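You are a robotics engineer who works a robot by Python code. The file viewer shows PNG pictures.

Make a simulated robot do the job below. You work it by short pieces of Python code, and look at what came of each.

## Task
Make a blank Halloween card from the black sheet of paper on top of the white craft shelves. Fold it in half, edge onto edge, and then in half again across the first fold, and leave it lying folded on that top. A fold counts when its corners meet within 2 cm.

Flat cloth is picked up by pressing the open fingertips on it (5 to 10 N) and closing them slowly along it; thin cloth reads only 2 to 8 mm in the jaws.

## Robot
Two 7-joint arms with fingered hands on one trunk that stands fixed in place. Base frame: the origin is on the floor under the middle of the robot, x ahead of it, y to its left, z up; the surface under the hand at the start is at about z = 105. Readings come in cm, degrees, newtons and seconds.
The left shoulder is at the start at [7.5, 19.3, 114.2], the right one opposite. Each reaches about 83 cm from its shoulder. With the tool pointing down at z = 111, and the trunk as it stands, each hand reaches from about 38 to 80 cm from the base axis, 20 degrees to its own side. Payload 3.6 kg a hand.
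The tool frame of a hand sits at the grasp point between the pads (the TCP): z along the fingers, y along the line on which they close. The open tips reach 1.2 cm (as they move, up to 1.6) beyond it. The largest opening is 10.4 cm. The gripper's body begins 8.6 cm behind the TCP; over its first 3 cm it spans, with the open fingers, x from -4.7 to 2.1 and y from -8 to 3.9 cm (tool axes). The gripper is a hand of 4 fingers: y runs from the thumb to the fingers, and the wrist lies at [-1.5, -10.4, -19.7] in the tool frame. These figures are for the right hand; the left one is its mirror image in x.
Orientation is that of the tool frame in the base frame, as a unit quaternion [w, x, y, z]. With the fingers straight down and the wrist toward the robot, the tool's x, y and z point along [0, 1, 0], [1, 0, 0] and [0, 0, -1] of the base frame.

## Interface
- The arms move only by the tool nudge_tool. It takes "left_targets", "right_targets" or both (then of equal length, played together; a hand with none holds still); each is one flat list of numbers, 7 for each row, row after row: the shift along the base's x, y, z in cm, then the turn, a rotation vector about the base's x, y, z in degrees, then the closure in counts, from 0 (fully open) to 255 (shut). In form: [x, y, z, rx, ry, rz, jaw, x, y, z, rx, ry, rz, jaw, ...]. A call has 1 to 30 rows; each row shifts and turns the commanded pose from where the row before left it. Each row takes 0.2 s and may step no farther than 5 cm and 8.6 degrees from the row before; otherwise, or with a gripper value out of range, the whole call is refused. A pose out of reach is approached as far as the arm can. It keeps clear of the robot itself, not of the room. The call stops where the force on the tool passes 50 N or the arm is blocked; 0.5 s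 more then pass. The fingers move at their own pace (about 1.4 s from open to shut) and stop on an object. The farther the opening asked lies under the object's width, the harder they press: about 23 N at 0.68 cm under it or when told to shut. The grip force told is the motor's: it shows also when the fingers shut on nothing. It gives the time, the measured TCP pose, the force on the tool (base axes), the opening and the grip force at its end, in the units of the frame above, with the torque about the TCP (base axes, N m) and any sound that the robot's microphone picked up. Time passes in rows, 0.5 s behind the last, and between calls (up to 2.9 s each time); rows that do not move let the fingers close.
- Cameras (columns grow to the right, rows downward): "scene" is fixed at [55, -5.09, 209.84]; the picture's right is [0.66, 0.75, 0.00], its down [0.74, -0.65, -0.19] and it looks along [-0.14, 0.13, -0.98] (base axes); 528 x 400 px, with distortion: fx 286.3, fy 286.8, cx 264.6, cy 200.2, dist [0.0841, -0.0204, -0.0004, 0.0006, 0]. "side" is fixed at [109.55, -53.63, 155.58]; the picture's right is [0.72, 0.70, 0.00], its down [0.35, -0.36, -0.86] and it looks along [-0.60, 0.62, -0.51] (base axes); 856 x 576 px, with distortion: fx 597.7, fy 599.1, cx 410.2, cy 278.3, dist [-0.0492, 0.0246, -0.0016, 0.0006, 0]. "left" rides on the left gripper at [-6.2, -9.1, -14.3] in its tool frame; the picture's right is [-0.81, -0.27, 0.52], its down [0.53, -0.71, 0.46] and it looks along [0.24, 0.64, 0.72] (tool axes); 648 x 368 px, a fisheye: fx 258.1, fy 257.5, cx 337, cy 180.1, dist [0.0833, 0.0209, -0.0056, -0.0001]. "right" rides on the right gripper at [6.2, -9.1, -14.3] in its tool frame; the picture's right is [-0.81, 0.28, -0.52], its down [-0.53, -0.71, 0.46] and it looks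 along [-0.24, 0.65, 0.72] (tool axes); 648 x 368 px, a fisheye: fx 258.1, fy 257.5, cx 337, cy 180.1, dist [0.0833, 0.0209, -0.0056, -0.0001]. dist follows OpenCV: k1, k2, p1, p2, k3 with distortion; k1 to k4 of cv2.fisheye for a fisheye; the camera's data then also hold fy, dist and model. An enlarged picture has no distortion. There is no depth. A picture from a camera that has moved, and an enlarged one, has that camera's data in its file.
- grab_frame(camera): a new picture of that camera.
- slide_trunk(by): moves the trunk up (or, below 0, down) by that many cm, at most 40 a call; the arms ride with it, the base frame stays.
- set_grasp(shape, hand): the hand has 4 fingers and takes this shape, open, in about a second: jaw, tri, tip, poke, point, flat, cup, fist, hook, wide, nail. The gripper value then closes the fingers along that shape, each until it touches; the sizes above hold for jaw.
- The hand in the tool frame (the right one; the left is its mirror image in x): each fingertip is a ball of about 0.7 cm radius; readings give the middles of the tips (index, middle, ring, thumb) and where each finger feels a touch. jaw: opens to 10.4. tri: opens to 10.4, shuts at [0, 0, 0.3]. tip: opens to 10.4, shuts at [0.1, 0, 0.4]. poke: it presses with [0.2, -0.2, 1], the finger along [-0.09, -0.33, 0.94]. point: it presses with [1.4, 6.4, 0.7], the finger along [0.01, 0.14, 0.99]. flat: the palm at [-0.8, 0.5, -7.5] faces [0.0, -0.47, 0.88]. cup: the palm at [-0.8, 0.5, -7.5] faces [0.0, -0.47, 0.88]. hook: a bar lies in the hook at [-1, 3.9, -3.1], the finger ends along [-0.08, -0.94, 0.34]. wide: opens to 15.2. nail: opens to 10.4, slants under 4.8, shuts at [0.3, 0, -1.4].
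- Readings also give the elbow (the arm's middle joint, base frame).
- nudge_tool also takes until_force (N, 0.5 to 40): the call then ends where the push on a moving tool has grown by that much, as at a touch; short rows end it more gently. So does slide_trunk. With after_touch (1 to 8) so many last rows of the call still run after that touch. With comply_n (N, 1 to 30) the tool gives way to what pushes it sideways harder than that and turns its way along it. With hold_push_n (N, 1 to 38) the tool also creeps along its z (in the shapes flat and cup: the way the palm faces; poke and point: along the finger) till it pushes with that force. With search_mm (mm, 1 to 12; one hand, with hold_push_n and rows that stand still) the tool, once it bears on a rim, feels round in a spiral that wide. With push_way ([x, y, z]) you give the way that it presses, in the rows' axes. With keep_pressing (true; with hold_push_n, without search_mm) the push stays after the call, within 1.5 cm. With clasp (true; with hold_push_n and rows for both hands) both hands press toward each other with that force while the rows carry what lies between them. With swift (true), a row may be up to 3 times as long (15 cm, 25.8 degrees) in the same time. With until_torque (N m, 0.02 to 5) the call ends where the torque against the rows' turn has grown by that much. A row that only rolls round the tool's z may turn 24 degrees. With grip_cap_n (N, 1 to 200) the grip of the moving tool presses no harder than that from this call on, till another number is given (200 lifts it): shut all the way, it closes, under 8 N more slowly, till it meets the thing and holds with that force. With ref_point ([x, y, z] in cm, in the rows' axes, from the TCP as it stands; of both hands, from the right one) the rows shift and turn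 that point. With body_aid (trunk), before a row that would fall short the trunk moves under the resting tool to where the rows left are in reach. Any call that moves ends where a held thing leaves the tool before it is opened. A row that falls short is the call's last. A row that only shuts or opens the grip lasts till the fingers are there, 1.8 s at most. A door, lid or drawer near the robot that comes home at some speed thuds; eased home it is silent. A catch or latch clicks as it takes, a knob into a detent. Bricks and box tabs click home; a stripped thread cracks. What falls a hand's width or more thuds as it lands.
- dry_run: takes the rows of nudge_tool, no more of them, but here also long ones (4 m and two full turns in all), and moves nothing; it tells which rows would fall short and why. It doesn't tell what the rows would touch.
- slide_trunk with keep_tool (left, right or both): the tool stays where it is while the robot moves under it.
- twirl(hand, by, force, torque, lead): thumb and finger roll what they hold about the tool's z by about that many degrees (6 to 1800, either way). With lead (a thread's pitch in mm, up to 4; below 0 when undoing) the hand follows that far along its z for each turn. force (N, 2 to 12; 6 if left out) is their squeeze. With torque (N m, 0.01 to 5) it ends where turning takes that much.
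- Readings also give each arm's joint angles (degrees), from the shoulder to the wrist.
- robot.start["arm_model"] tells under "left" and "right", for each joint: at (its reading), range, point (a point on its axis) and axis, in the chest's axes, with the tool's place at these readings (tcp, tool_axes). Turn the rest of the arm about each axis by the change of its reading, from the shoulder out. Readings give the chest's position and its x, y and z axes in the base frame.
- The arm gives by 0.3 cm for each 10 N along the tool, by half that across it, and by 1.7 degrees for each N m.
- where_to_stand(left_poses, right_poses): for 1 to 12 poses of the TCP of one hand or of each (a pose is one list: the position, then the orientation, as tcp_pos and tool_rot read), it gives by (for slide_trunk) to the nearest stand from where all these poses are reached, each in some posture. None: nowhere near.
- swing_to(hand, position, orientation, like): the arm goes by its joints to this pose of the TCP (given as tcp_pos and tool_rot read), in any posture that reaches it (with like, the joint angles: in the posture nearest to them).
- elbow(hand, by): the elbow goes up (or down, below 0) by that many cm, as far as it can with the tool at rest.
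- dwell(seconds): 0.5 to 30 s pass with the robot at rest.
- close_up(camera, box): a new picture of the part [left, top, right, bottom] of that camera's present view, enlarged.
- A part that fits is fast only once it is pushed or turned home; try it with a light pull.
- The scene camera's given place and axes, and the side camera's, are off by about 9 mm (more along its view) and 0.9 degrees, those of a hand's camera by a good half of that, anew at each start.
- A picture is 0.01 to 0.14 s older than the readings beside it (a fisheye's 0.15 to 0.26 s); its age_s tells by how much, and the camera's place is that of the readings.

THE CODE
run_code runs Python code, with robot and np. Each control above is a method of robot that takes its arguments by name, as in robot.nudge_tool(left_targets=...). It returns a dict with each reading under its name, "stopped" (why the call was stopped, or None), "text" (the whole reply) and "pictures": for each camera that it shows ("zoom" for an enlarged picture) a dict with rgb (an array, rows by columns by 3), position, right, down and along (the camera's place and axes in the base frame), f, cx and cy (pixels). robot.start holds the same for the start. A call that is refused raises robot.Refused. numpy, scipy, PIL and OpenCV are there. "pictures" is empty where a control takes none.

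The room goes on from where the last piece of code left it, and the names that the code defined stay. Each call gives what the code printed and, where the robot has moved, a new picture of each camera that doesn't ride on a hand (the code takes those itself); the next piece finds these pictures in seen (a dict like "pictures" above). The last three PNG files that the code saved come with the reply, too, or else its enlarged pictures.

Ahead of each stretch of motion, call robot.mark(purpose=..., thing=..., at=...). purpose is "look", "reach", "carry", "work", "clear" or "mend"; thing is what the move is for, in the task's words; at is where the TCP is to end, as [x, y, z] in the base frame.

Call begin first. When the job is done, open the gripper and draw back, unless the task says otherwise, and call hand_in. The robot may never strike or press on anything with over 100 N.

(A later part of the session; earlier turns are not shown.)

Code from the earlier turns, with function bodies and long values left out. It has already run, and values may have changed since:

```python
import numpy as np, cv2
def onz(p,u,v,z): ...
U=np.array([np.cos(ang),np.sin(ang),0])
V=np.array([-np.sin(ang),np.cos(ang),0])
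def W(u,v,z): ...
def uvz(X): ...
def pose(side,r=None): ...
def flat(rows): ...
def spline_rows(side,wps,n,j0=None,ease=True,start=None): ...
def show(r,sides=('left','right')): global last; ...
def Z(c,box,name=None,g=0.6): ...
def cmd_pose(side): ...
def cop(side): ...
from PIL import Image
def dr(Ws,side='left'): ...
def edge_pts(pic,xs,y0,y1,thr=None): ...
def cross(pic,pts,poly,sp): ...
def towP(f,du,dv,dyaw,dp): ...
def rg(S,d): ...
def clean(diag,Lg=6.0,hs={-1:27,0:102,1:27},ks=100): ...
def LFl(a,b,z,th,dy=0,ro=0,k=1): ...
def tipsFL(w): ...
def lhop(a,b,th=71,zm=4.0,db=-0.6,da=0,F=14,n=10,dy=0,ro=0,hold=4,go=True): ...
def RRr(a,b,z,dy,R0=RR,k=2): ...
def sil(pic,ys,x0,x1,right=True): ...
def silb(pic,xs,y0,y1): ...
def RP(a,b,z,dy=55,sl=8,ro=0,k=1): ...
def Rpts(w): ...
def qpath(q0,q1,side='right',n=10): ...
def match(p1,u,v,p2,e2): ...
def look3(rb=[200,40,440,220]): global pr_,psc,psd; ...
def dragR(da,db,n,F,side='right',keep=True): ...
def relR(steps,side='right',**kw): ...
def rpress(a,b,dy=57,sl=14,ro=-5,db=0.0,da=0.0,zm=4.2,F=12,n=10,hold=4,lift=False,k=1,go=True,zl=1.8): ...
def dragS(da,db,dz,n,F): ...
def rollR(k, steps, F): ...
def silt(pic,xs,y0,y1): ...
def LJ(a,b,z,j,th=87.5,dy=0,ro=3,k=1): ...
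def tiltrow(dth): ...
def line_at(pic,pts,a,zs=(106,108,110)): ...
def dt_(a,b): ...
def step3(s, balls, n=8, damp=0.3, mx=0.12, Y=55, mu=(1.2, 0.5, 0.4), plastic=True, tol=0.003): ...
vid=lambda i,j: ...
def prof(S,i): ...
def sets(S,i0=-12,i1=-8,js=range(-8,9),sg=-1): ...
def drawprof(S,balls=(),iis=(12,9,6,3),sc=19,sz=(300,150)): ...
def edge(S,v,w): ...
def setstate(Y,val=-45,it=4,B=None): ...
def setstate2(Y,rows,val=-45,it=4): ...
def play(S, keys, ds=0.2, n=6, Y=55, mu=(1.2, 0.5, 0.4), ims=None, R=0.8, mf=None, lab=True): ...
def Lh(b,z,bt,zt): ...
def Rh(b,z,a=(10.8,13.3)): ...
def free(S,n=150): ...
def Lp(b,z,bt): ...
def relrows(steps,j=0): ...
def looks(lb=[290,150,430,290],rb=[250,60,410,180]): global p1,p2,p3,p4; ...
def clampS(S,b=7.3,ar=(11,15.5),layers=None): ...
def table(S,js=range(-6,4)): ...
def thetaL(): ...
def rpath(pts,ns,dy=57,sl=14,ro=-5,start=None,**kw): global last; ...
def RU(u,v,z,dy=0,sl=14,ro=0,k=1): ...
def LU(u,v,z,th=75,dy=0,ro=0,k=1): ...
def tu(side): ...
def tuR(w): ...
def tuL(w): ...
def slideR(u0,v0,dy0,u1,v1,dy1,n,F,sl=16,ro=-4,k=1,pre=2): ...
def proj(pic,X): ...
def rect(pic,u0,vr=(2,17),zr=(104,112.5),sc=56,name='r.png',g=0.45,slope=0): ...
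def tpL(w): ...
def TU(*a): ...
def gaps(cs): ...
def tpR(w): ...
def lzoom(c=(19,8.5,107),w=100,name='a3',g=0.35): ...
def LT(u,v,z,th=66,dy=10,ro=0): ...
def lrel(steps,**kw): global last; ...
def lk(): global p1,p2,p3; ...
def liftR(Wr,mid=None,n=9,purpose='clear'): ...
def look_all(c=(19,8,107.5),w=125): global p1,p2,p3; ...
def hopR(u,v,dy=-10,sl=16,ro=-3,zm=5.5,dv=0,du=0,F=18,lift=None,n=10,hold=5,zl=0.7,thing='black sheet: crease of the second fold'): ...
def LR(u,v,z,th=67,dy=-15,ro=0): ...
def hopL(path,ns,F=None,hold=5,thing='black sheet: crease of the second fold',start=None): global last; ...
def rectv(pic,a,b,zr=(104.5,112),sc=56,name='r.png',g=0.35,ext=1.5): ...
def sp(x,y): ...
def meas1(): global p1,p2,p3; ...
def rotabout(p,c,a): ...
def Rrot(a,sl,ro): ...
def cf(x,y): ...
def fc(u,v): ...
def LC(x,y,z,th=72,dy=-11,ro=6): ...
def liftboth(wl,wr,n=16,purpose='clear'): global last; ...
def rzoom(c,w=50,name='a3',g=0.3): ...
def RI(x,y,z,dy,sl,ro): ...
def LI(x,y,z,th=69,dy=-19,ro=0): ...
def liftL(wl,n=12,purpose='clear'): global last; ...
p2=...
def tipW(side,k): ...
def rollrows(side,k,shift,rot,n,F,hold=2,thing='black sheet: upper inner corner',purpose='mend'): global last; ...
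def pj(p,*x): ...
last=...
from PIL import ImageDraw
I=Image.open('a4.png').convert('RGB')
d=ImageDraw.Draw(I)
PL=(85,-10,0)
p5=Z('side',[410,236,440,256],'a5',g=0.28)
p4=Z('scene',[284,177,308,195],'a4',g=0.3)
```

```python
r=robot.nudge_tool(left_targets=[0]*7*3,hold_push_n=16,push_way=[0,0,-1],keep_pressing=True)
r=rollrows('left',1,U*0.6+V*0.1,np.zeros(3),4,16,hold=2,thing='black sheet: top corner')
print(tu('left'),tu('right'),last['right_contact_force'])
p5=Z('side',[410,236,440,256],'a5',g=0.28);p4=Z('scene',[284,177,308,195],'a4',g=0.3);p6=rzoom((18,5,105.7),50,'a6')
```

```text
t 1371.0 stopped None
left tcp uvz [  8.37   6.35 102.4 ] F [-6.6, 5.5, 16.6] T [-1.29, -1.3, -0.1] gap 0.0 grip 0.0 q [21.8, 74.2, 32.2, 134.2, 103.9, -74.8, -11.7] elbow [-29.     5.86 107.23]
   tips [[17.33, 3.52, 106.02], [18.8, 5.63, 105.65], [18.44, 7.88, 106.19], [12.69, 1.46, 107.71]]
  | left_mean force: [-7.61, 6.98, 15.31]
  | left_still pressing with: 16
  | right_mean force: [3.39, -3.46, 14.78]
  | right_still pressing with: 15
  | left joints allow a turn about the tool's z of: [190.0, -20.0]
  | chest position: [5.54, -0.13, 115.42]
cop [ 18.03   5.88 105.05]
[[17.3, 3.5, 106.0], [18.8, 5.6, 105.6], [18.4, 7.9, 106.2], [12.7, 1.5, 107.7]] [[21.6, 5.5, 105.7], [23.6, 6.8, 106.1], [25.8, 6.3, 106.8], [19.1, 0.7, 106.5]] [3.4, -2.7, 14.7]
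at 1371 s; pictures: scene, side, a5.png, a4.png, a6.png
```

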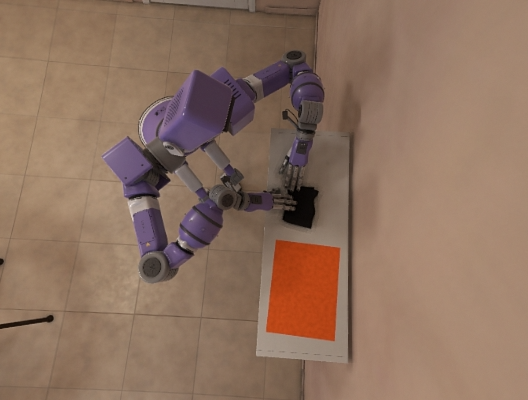

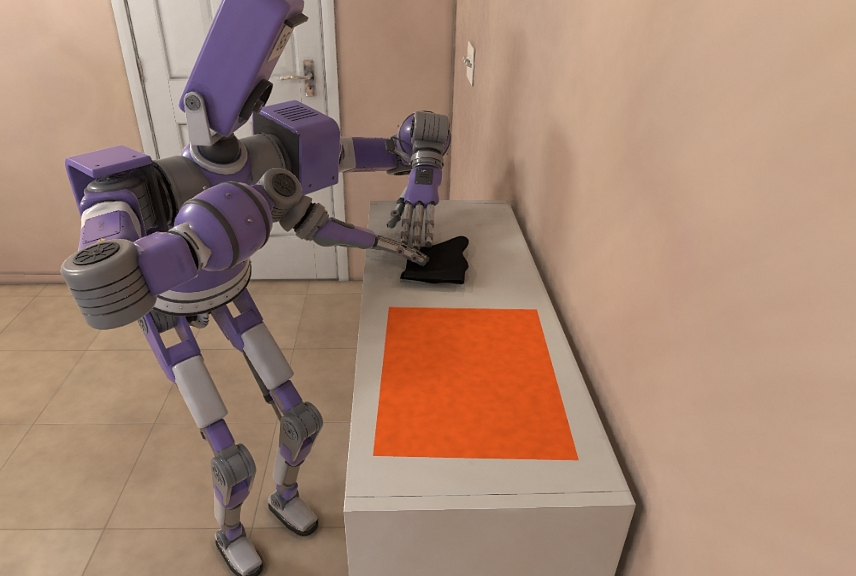

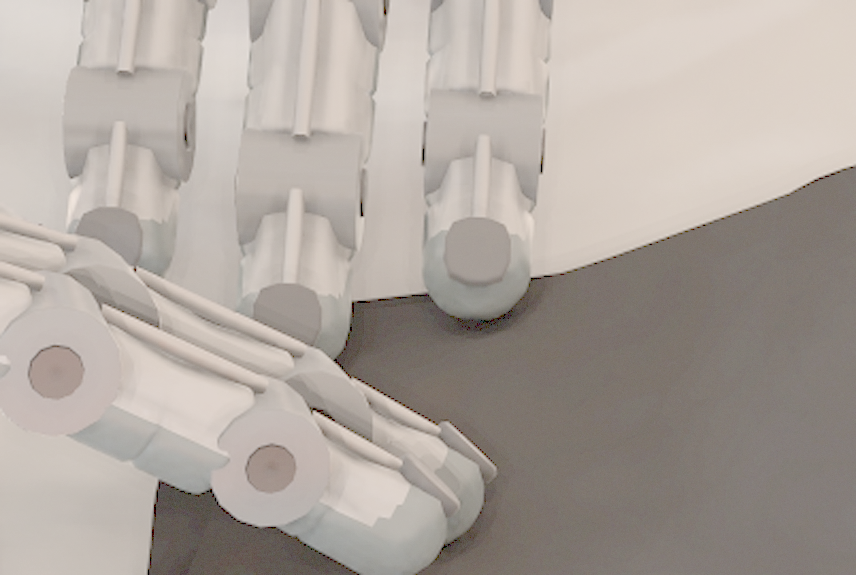

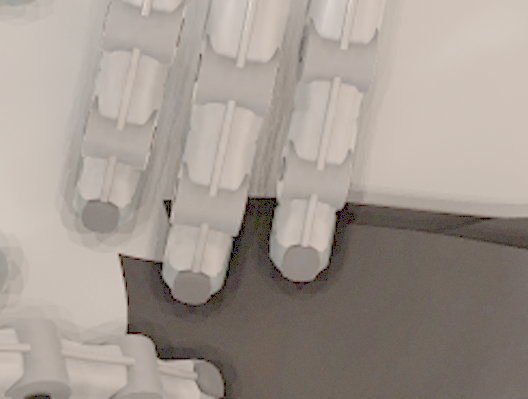

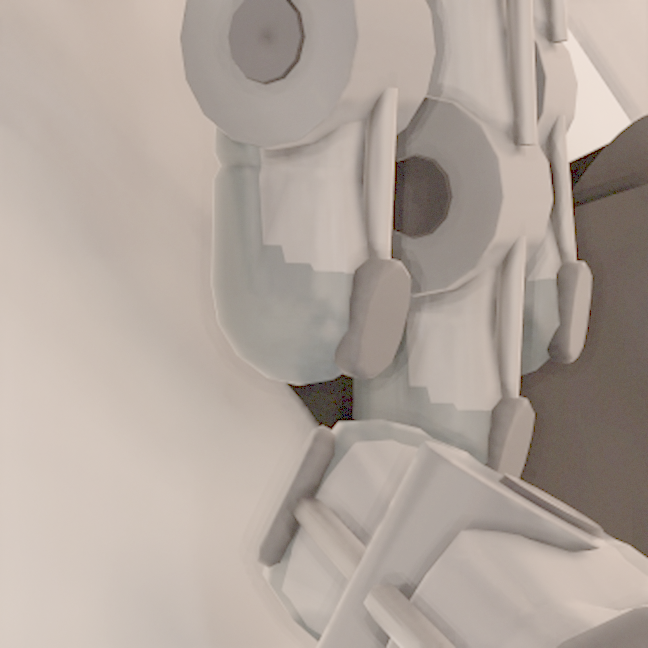

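```python
liftboth(LU(13.5,17,6.5,80,10),RU(28.5,-0.5,9,0,16,-3))
meas1();p3=lzoom((17.8,5,106),50,'a3');p4=rzoom((18,4.8,106.2),44,'a4')
```

```text
every row is in reach
None [[12.9, 14.5, 111.9], [13.6, 17.0, 111.5], [12.5, 19.0, 112.0], [9.3, 11.0, 113.7]] [[26.3, -1.6, 114.3], [28.4, -0.4, 114.1], [30.8, -1.2, 114.5], [23.5, -6.0, 115.7]]
at 1375 s; pictures: scene, side, a2.png, a3.png, a4.png
```

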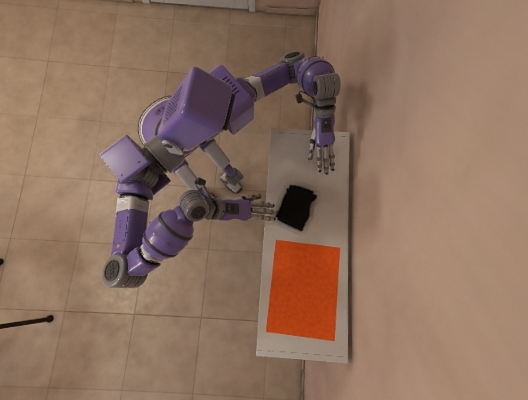

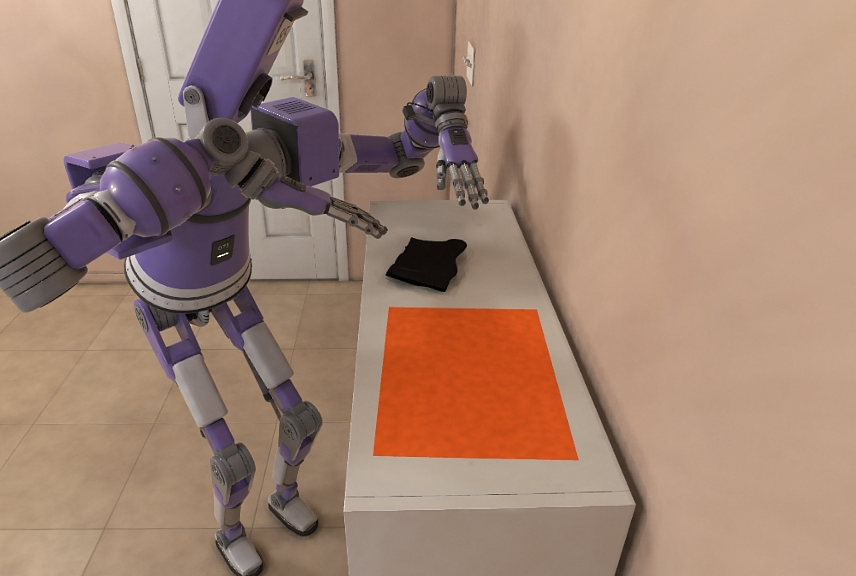

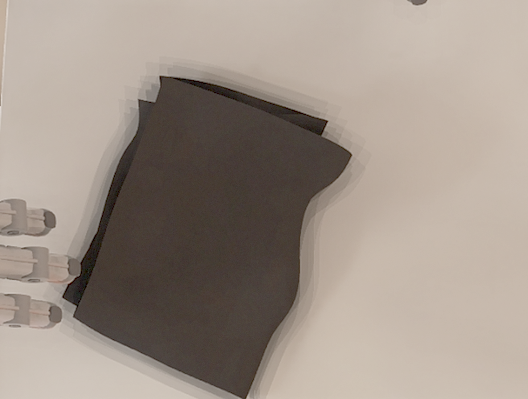

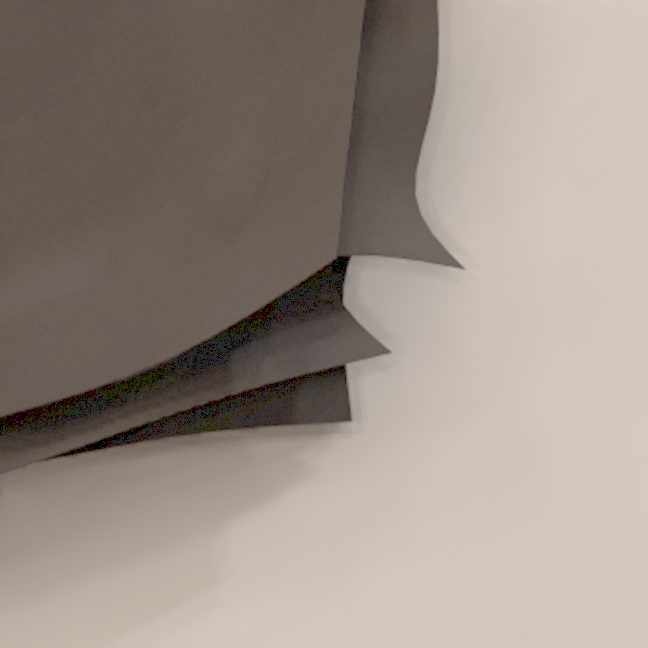

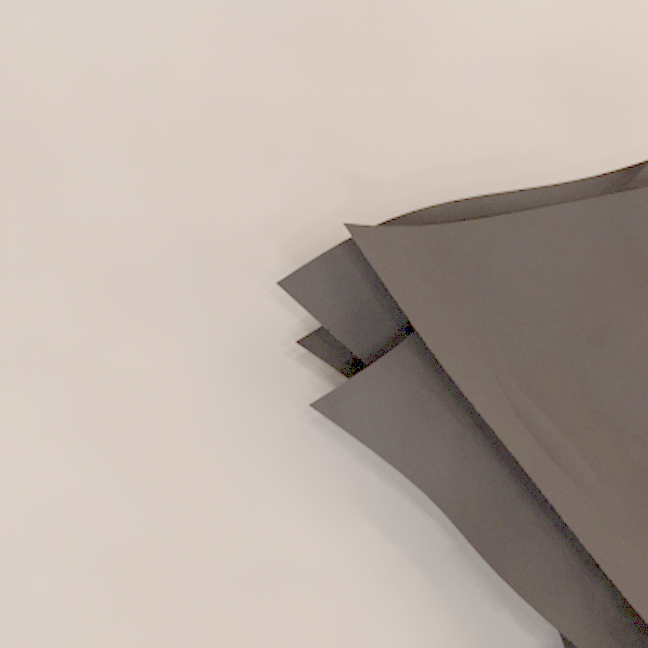

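```python
cs={'D':TU((p4,343,222),(p3,337,256)),'A':TU((p4,309,405),(p3,467,269)),'B':TU((p4,277,283),(p3,392,352)),'C':TU((p4,295,342),(p3,352,420))}
print(cs,gaps(cs))
p1=Z('side',[378,220,488,310],'a1',g=0.4);p7=lzoom((19,9,106.3),120,'a4',g=0.3);p5=rzoom((25,2,106.5),90,'a5')
```

```text
{'D': (array([ 17.27,   4.63, 107.29]), array([0.19, 0.19])), 'A': (array([ 18.2 ,   3.44, 105.79]), array([0.2, 0.2])), 'B': (array([ 17.01,   4.52, 106.14]), array([0.2, 0.2])), 'C': (array([ 17.46,   5.08, 105.32]), array([0.19, 0.19]))} {'DA': 2.13, 'DB': 1.18, 'DC': 2.03, 'AB': 1.64, 'AC': 1.86, 'BC': 1.09}
at 1375 s; pictures: a1.png, a4.png, a5.png
```

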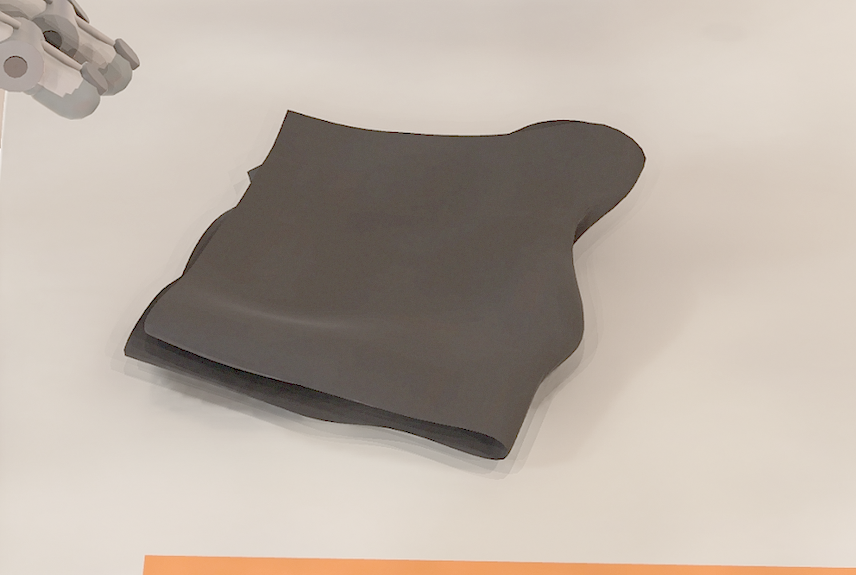

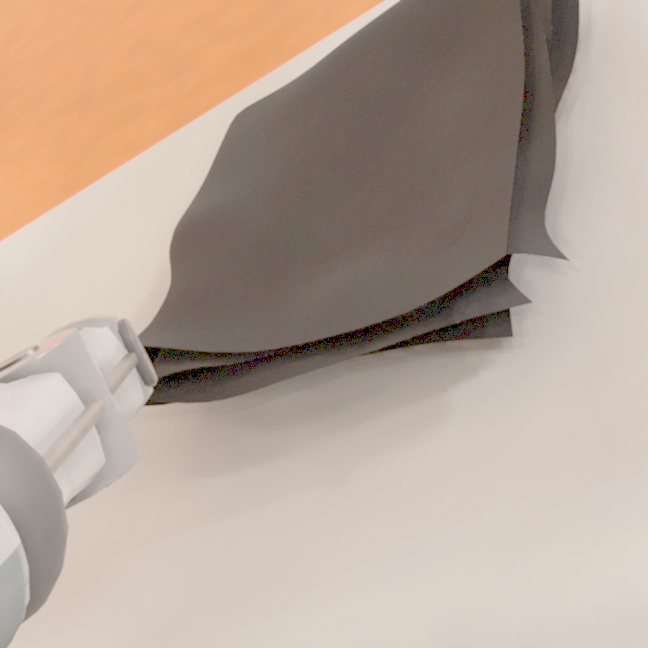

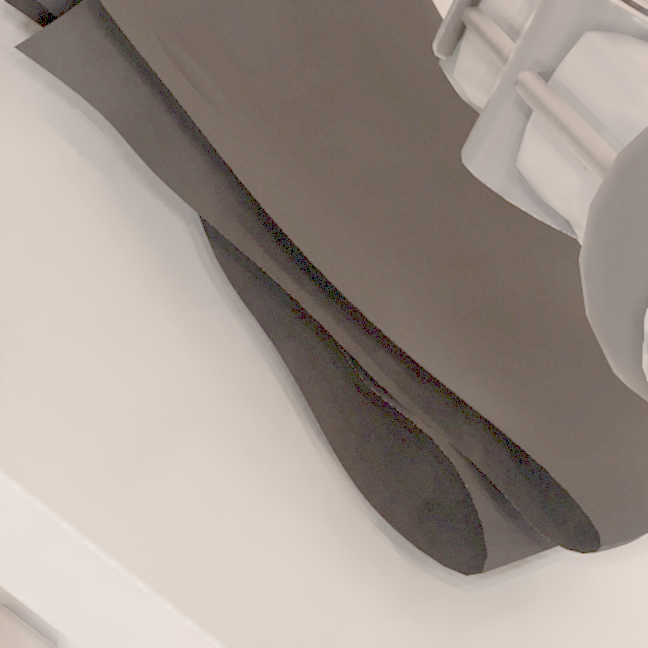

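```python
print('K',TU((p1,507,455),(p2,247,399)),'M1',TU((p1,146,330),(p2,73,317)),'M2',TU((p1,124,354),(p2,62,297)),'ear',TU((p1,645,160),(p2,352,153)))
p8=lzoom((18,6.5,106.3),70,'a4',g=0.25)
I=rectv(p8,(17.0,4.3),(19.6,10.8),zr=(104.6,108.6),sc=90,name='a5.png',g=0.25)
I=rectv(p5,(17.6,4.2),(27.5,0.0),zr=(104.6,108.8),sc=66,name='a6.png',g=0.25)
```

```text
K (array([ 33.81,   9.2 , 105.6 ]), array([0.09, 0.09])) M1 (array([ 30.05,   0.23, 107.38]), array([0.02, 0.02])) M2 (array([ 28.87,  -0.31, 106.01]), array([0.03, 0.03])) ear (array([ 21.18,  14.42, 107.27]), array([0.03, 0.03]))
at 1375 s; pictures: a4.png, a5.png, a6.png
```

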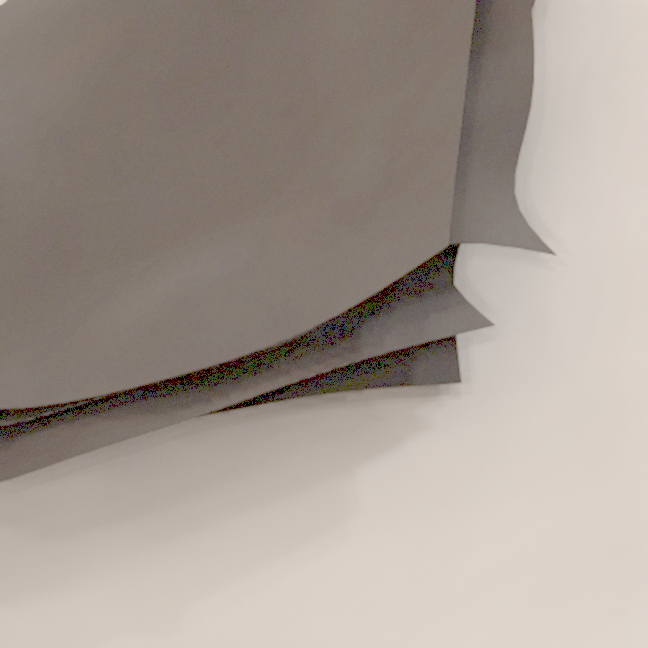

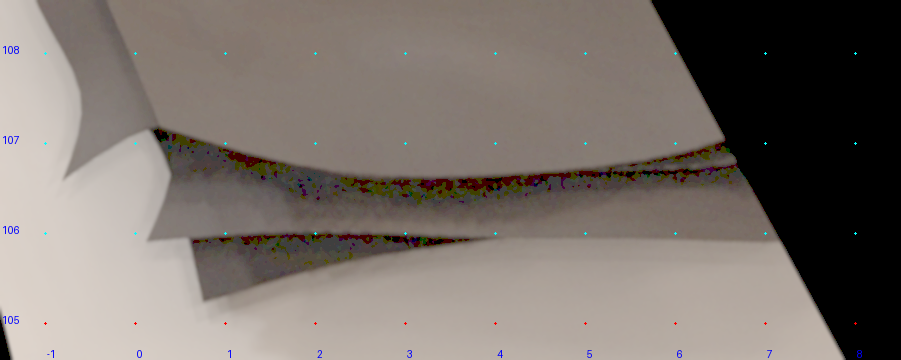

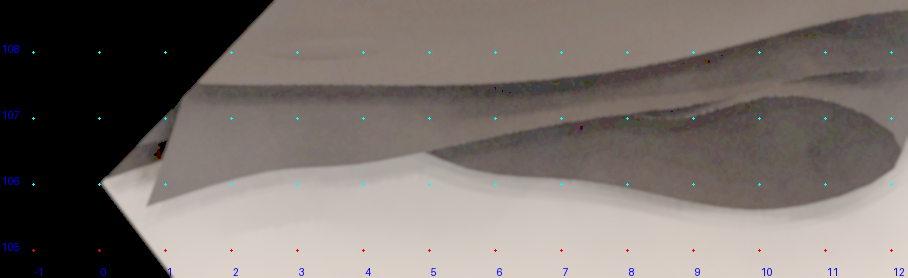

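```python
pa=rzoom((20,-3.3,105),110,'a1',g=0.8);pb=Z('scene',[258,170,290,194],'a2',g=0.8);pc=Z('side',[345,225,395,290],'a3',g=0.8)
for p,nm in [(pa,'a1.png'),(pb,'a2.png'),(pc,'a3.png')]:
    I=Image.open(nm).convert('RGB');d=ImageDraw.Draw(I)
    for u in range(12,32,2):
        for v in [-4,-3.5,-3,-2.5]:
            q=proj(p,W(u,v,105)[None])[0];d.ellipse([q[0]-1.5,q[1]-1.5,q[0]+1.5,q[1]+1.5],fill='red' if v==-3.5 else 'blue')
    I.save(nm)
```

```text
at 1375 s; pictures: a1.png, a2.png, a3.png
```

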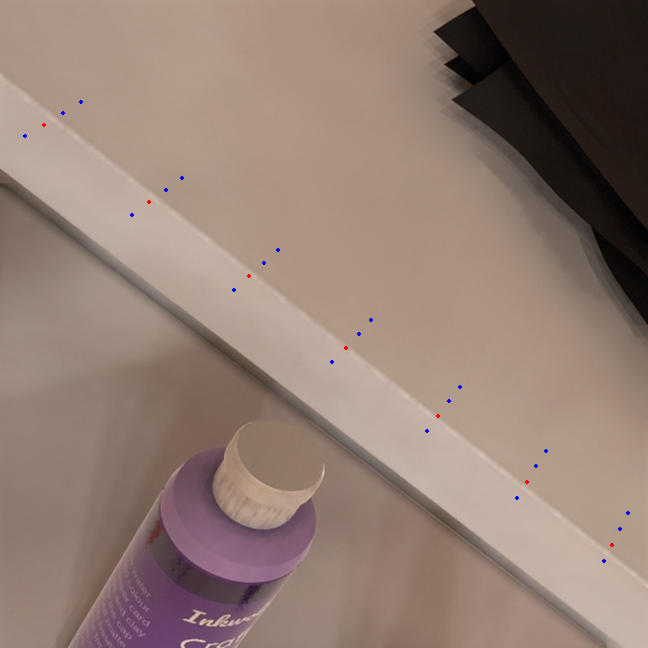

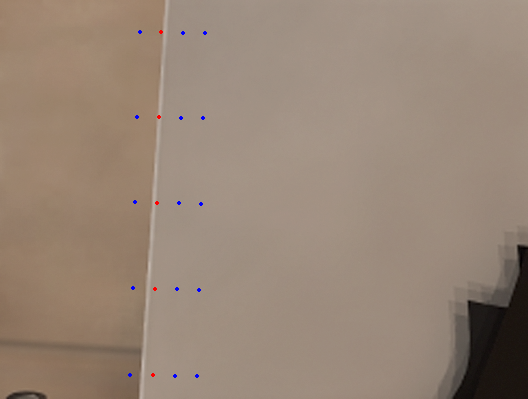

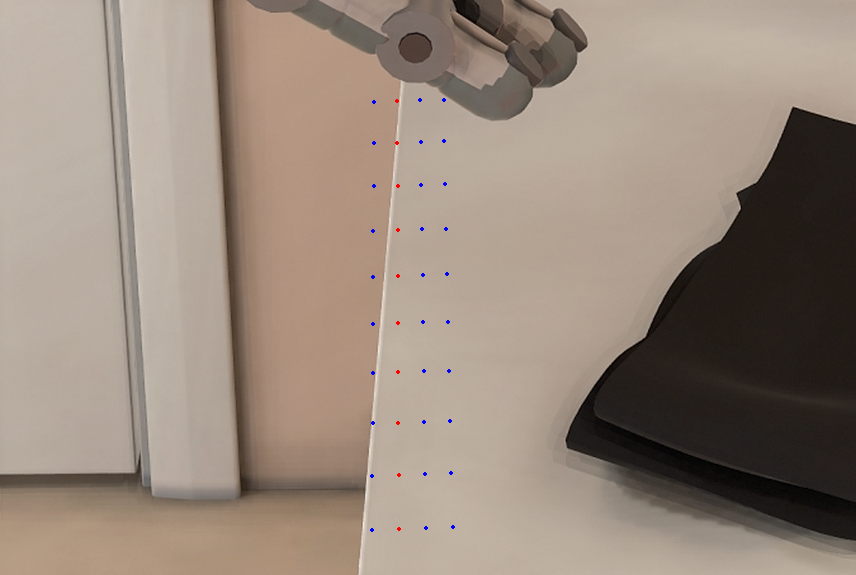

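```python
vE=lambda u:-3.78-0.042*(u-20)
Dc=TU((p1,288,110),(p2,159,76));Ac=TU((p1,248,172),(p2,138,99));print(Dc,Ac)
pin0=Dc[0][:2]+2.65*np.array([np.cos(np.radians(24.6)),np.sin(np.radians(24.6))]);print(pin0)
PR=(18,-8)
w0=RU(pin0[0],pin0[1]-0.25,0.8,0,*PR,0);print(tuR(w0),tpR(w0))
w1=RU(21.5,vE(21.5)+0.8,0.8,63,*PR,0);print(tuR(w1),tpR(w1))
wm=RU(20.5,1.5,0.8,32,*PR,0)
print(dr([RU(pin0[0]+0.5,pin0[1]-1,4,0,*PR,0),w0,wm,w1],'right'))
for th,dy,ro in [(82,-28,10),(86,-25,14),(86,-32,14)]:
    w=LR(21.4,vE(21.4)-1.4,-0.2,th,dy,ro);print(th,dy,ro,tuL(w),tpL(w));print('  ',dr([LR(19,-4,5,th,dy,ro),w]))
```

```text
(array([ 17.35,   4.59, 107.22]), array([0.1, 0.1])) (array([ 18.26,   3.5 , 105.74]), array([0.01, 0.01]))
[19.76  5.69]
[[19.8, 5.4, 105.8], [22.1, 6.6, 105.7], [24.2, 5.8, 106.4], [17.0, 1.0, 107.0]] {'wrist': [21.7, -17.2, 119.6], 'cam': [14.6, -15.3, 113.6], 'thenar': [18.2, -10.4, 109.5]}
[[21.5, -3.0, 105.8], [21.6, -0.4, 105.7], [23.2, 1.1, 106.4], [24.2, -7.5, 107.0]] {'wrist': [42.5, -11.6, 119.6], 'cam': [37.6, -17.0, 113.6], 'thenar': [34.9, -11.6, 109.5]}
every row is in reach
82 -28 10 [[19.2, -9.0, 105.6], [21.3, -7.6, 104.9], [21.4, -5.2, 104.8], [14.2, -9.2, 107.3]] {'wrist': [0.9, 6.1, 117.4], 'cam': [-0.9, -2.5, 113.7], 'body': [16.3, 0.0, 109.3], 'thenar': [4.7, -2.6, 108.9]}
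   every row is in reach
86 -25 14 [[19.4, -9.0, 105.9], [21.4, -7.6, 105.0], [21.4, -5.2, 104.8], [14.5, -9.4, 108.0]] {'wrist': [1.4, 5.8, 118.4], 'cam': [-0.3, -2.9, 115.1], 'body': [16.4, 0.0, 109.5], 'thenar': [4.9, -3.1, 110.0]}
   every row is in reach
86 -32 14 [[19.0, -8.8, 105.8], [21.1, -7.5, 105.0], [21.4, -5.2, 104.8], [14.0, -8.5, 107.7]] {'wrist': [2.5, 8.1, 117.8], 'cam': [-0.2, -0.4, 114.5], 'body': [16.9, 0.6, 109.3], 'thenar': [5.1, -1.1, 109.5]}
   every row is in reach
at 1375 s; pictures: scene, side
```

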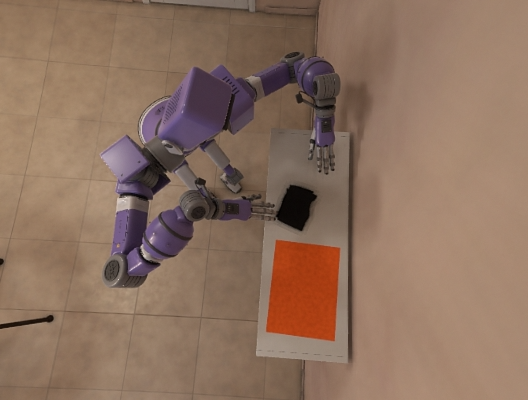

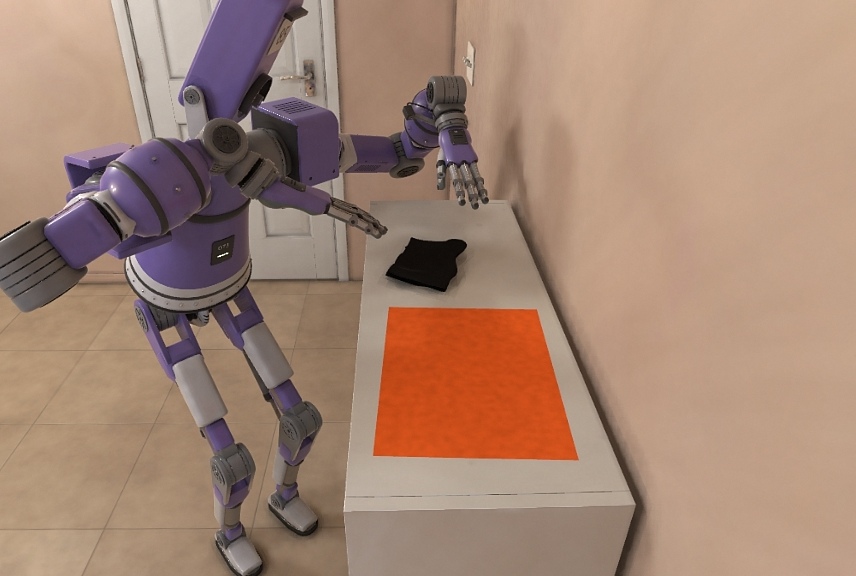

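```python
PR=(18,-9)
WR=[RU(pin0[0]+1.0,pin0[1]-1.2,5.0,0,*PR,0),RU(pin0[0]+0.1,pin0[1]-0.2,2.8,0,*PR,0),RU(pin0[0]+0.05,pin0[1]-0.2,0.85,0,*PR,0)]
rr=spline_rows('right',WR,12,j0=0,start=cmd_pose('right'))
t=robot.dry_run(right_targets=flat(rr))['text'][:200].split('\n')[0];print(t)
if t.startswith('every'):
    robot.mark(purpose='mend',thing='black sheet: loose corner',at=WR[-1][0].round(1).tolist())
    r=robot.nudge_tool(right_targets=flat(rr));last={**last,**r};print(r['stopped'],r['right_contact_force'])
    r=robot.nudge_tool(right_targets=[0]*7*6,hold_push_n=7,push_way=[0,0,-1],keep_pressing=True);show(r,('right',));print('cop',uvz(cop('right')))
    p1=Z('side',[378,220,488,310],'a1',g=0.4);p2=Z('scene',[272,176,331,233],'a2',g=0.45);p3=lzoom((18,5.5,105.6),60,'a3')
```

```text
every row is in reach
None [0.1, -0.5, 0.8]
t 1379.5 stopped None
right tcp uvz [ 22.08  -3.41 101.59] F [0.4, -0.2, 5.1] T [0.41, -0.31, 0.01] gap 0.01 grip 0.0 q [121.9, 25.0, -82.2, 133.6, 52.3, -76.2, 59.2] elbow [ 45.4  -33.51 116.16]
   tips [[19.79, 5.51, 105.76], [22.08, 6.71, 105.74], [24.34, 5.89, 106.28], [17.08, 0.97, 106.63]]
  | left_mean force: [-0.03, 0.02, -0.06]
  | right_mean force: [-0.04, -0.13, 3.41]
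  | right_still pressing with: 7
  | right joints allow a turn about the tool's z of: [110.0, -220.0]
  | chest position: [5.59, 0.01, 115.72]
cop [ 21.39   6.71 105.05]
at 1380 s; pictures: scene, side, a1.png, a2.png, a3.png
```

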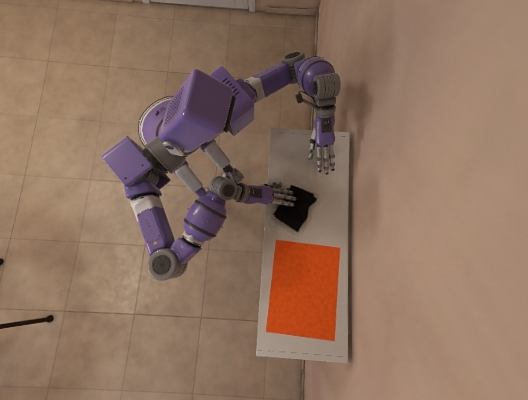

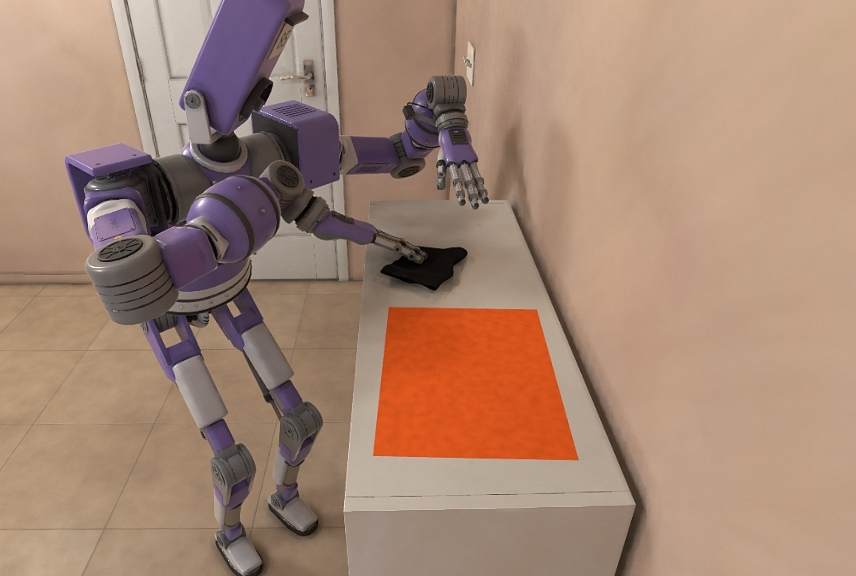

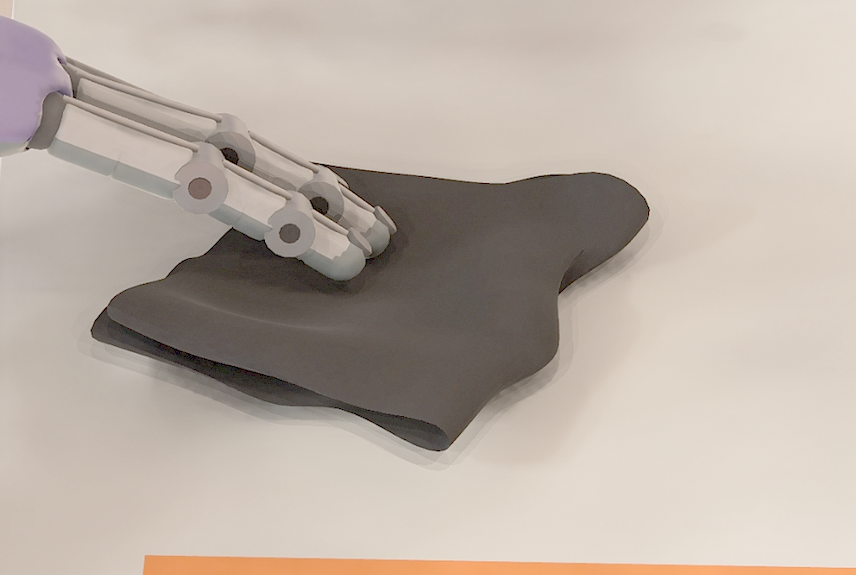

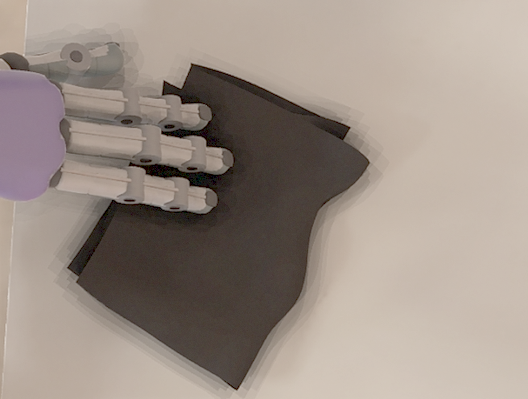

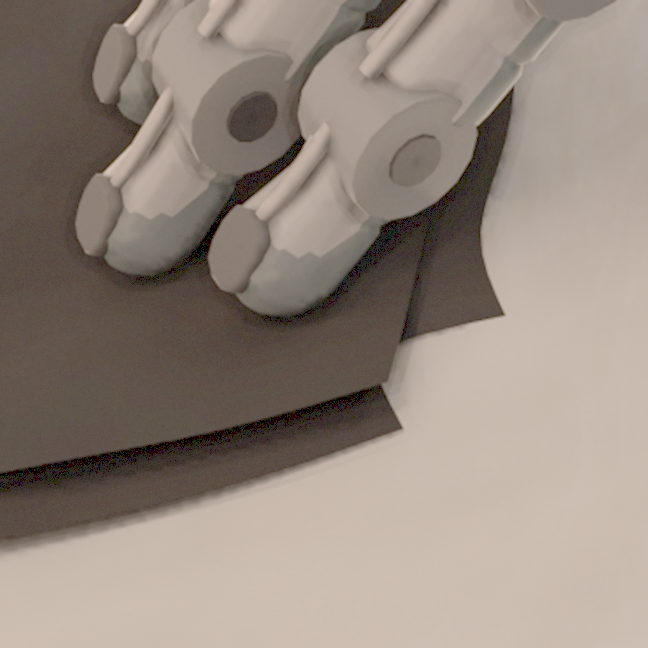

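```python
p4=Z('scene',[284,181,304,196],'a4',g=0.3)
cs={'D':TU((p2,185,79),(p3,388,381)),'A':TU((p2,163,80),(p3,505,315)),'B':TU((p2,191,63),(p3,402,429))};print(cs,gaps(cs))
ms={'M1':TU((p1,108,314),(p2,77,282)),'K':TU((p1,445,448),(p2,237,389)),'ear':TU((p1,650,205),(p2,370,160))};print(ms)
print(tu('right'))
```

```text
{'D': (array([ 17.7 ,   4.97, 104.93]), array([0.02, 0.02])), 'A': (array([ 17.76,   3.71, 104.91]), array([0.07, 0.07])), 'B': (array([ 16.81,   5.18, 104.92]), array([0.07, 0.07]))} {'DA': 1.26, 'DB': 0.91, 'AB': 1.75}
{'M1': (array([ 28.97,  -0.68, 107.28]), array([0.06, 0.06])), 'K': (array([ 34.08,   7.59, 106.03]), array([0.08, 0.08])), 'ear': (array([ 22.08,  14.45, 106.33]), array([0.01, 0.01]))}
[[19.8, 5.5, 105.8], [22.1, 6.7, 105.7], [24.3, 5.9, 106.3], [17.1, 1.0, 106.6]]
at 1380 s; pictures: a4.png
```

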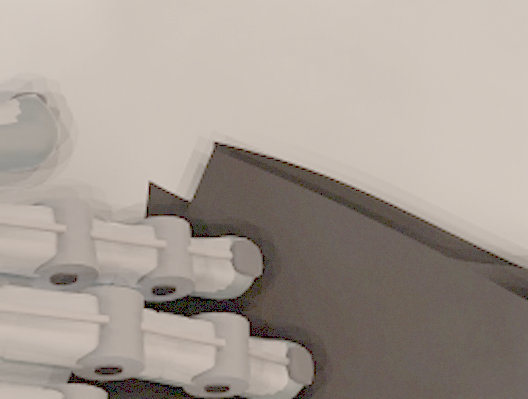

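```python
cs={'D':TU((p4,213,148),(p3,388,381)),'A':TU((p4,148,180),(p3,505,315)),'B':TU((p4,215,141),(p3,402,429))};print(cs,gaps(cs))
Dc=cs['D'][0][:2];ex=ms['M1'][0][:2]-Dc;ey=ms['ear'][0][:2]-Dc
yaw=(np.degrees(np.arctan2(ex[1],ex[0]))+np.degrees(np.arctan2(ey[1],ey[0]))-90)/2;print(yaw,np.degrees(np.arctan2(ex[1],ex[0])))
CO=Dc.copy();CY=yaw
print([fc(*t[:2]) for t in tu('right')],{k:fc(*v[0][:2]) for k,v in cs.items()})
```

```text
{'D': (array([ 17.07,   5.11, 105.38]), array([0.08, 0.08])), 'A': (array([ 17.74,   3.71, 104.92]), array([0.07, 0.07])), 'B': (array([ 16.8 ,   5.19, 104.93]), array([0.09, 0.09]))} {'DA': 1.62, 'DB': 0.53, 'AB': 1.75}
-27.077337678494665 -25.94545216618045
[array([2.25, 1.59]), array([3.75, 3.71]), array([6.08, 3.99]), array([ 1.9 , -3.65])] {'D': array([0., 0.]), 'A': array([ 1.23, -0.94]), 'B': array([-0.28, -0.05])}
at 1380 s; pictures: none, as the robot has not moved
```

```python
def carryR(tgt,dyaw,n,F,k=0,thing='black sheet',go=True,purpose='mend'):
    global last
    p,R=pose('right');tip=W(*tu('right')[k]);ref=tip-p
    s=np.linspace(0,1,n+1);s=0.5*s+0.5*(3*s**2-2*s**3);ds=np.diff(s)
    d=W(tgt[0],tgt[1],0)-tip;d[2]=0
    rows=[list(d*a)+[0,0,dyaw*a,0] for a in ds]
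    t=robot.dry_run(right_targets=flat(rows),ref_point=ref.tolist())['text'][:300].split('\n')[0];print(t)
    if not t.startswith('every') or not go: return
    from scipy.spatial.transform import Rotation as Ro
    end=tip+d-Ro.from_euler('z',dyaw,degrees=True).apply(ref)
    robot.mark(purpose=purpose,thing=thing,at=end.round(1).tolist())
    r=robot.nudge_tool(right_targets=flat(rows+[[0]*7]*2),ref_point=ref.tolist(),hold_push_n=F,push_way=[0,0,-1],keep_pressing=True);show(r,('right',));print('cop',uvz(cop('right')));return r
try:
    r=carryR((21.75,vE(21.75)+0.95),68,20,7,thing='black sheet: loose corner to the shelf edge')
except robot.Refused as e: print(e)
p1=Z('side',[345,215,465,300],'a1',g=0.45);p2=Z('scene',[255,165,322,225],'a2',g=0.45);p3=lzoom((20,-2,105.6),110,'a3')
```

```text
every row is in reach
t 1384.3 stopped None
right tcp uvz [ 30.85  -4.08 101.72] F [0.2, 0.4, 7.5] T [0.6, 0.4, -0.09] gap 9.59 grip 0.1 q [110.8, 32.5, -69.6, 94.4, 120.6, -73.7, -61.8] elbow [ 46.86 -37.53 111.36]
   tips [[21.86, -2.76, 105.86], [21.61, -0.26, 105.84], [23.13, 1.53, 106.46], [24.93, -7.06, 106.78]]
  | left_mean force: [-0.19, -0.38, -0.01]
  | right_mean force: [0.92, 0.51, 7.09]
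  | right_still pressing with: 7
  | right joints allow a turn about the tool's z of: [250.0, -130.0]
  | chest position: [5.59, 0.03, 115.72]
cop [ 21.45  -1.62 105.05]
at 1384 s; pictures: scene, side, a1.png, a2.png, a3.png
```

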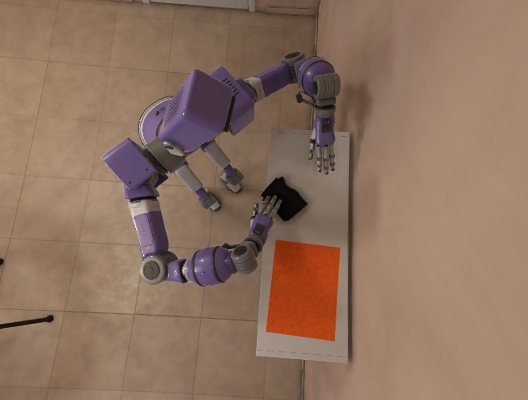

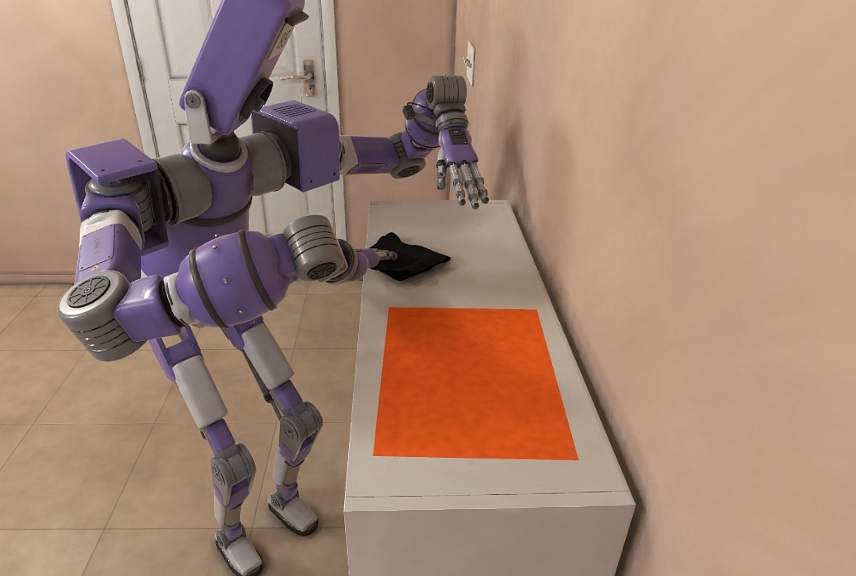

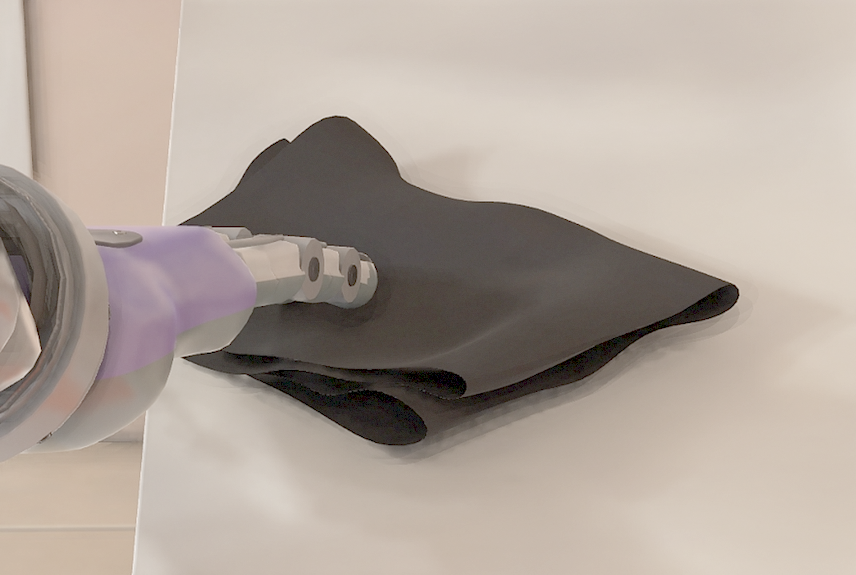

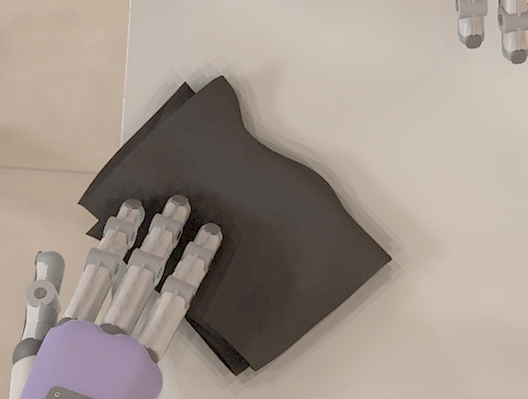

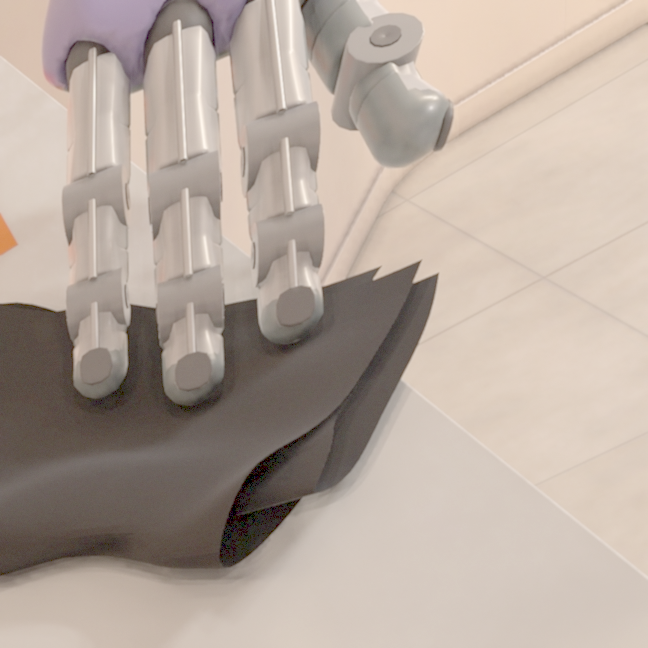

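```python
p4=Z('scene',[259,188,279,203],'a4',g=0.35);p5=lzoom((21.3,-5,105.3),36,'a5');p6=rzoom((21.3,-5,105.3),44,'a6')
```

```text
at 1384 s; pictures: a4.png, a5.png, a6.png
```

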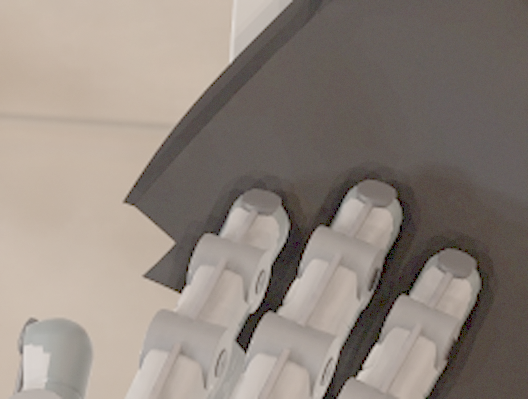

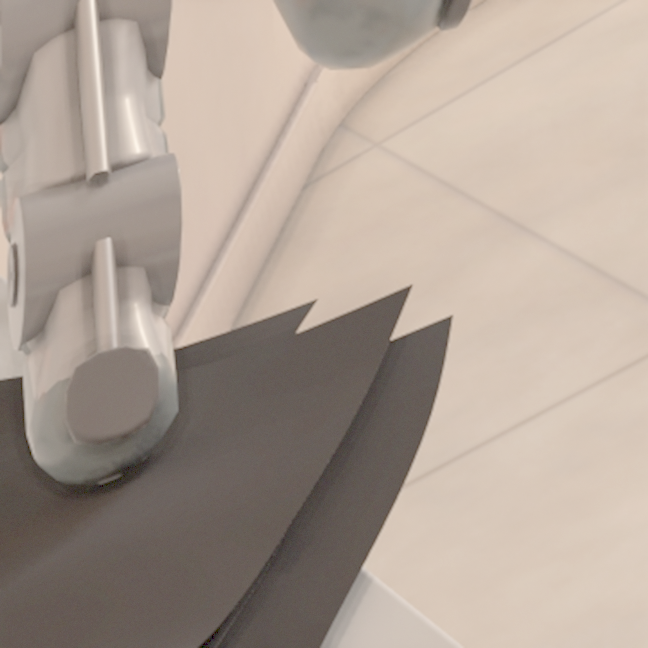

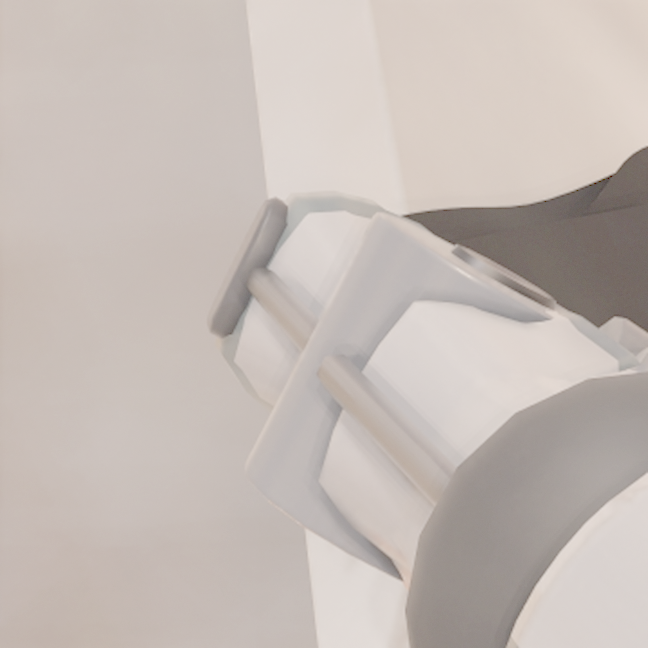

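```python
cs={'D':TU((p4,132,205),(p5,411,285)),'A':TU((p4,143,277),(p5,317,299)),'B':TU((p4,124,202),(p5,452,316))};print(cs,gaps(cs))
print('edge',uvz(onz(p4,229,62,105)),uvz(onz(p5,362,570,105)),vE(18.5))
print(tu('right'))
PU=(86,-27,14)
for w in [LR(19.5,-4.5,5.0,*PU),LR(21.0,-5.25,2.0,*PU),LR(21.1,-5.25,-0.15,*PU)]: print(tuL(w))
```

```text
{'D': (array([ 21.27,  -5.84, 105.35]), array([0.07, 0.07])), 'A': (array([ 22.8 ,  -5.6 , 104.87]), array([0.11, 0.11])), 'B': (array([ 21.1 ,  -6.07, 104.9 ]), array([0.11, 0.11]))} {'DA': 1.62, 'DB': 0.53, 'AB': 1.76}
edge [ 17.88  -3.69 105.  ] [ 17.81  -3.73 105.  ] -3.7169999999999996
[[21.9, -2.8, 105.9], [21.6, -0.3, 105.8], [23.1, 1.5, 106.5], [24.9, -7.1, 106.8]]
[[17.4, -8.2, 111.0], [19.4, -6.8, 110.2], [19.5, -4.5, 110.0], [12.4, -8.4, 113.1]]
[[18.9, -9.0, 108.0], [20.9, -7.6, 107.2], [21.0, -5.3, 107.0], [13.9, -9.2, 110.1]]
[[19.0, -9.0, 105.9], [21.0, -7.6, 105.0], [21.1, -5.2, 104.8], [14.0, -9.2, 108.0]]
at 1384 s; pictures: none, as the robot has not moved
```

```python
Ws=[LR(14.5,6,6.5,84,-10,10),LR(18.3,-4.3,4.6,*PU),LR(21.05,-5.3,1.7,*PU)]
rows=spline_rows('left',Ws,16,j0=0,start=cmd_pose('left'))
t=robot.dry_run(left_targets=flat(rows))['text'][:200].split('\n')[0];print(t)
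if t.startswith('every'):
    robot.mark(purpose='mend',thing='black sheet: loose corner',at=Ws[-1][0].round(1).tolist())
    r=robot.nudge_tool(left_targets=flat(rows));last={**last,**r};print(r['stopped'],r['left_contact_force'],r['right_contact_force'],tu('left'),tu('right'))
    p4=Z('scene',[255,184,283,205],'a4',g=0.4);p6=rzoom((21,-5,105.8),80,'a6')
```

```text
every row is in reach
None [-0.3, 0.6, -0.6] [0.0, -0.9, 7.4] [[19.1, -9.2, 107.5], [21.1, -7.7, 106.7], [21.4, -5.5, 106.7], [14.1, -9.4, 109.5]] [[21.9, -2.8, 105.7], [21.6, -0.3, 105.8], [23.1, 1.5, 106.5], [24.9, -7.1, 106.8]]
at 1388 s; pictures: scene, side, a4.png, a6.png
```

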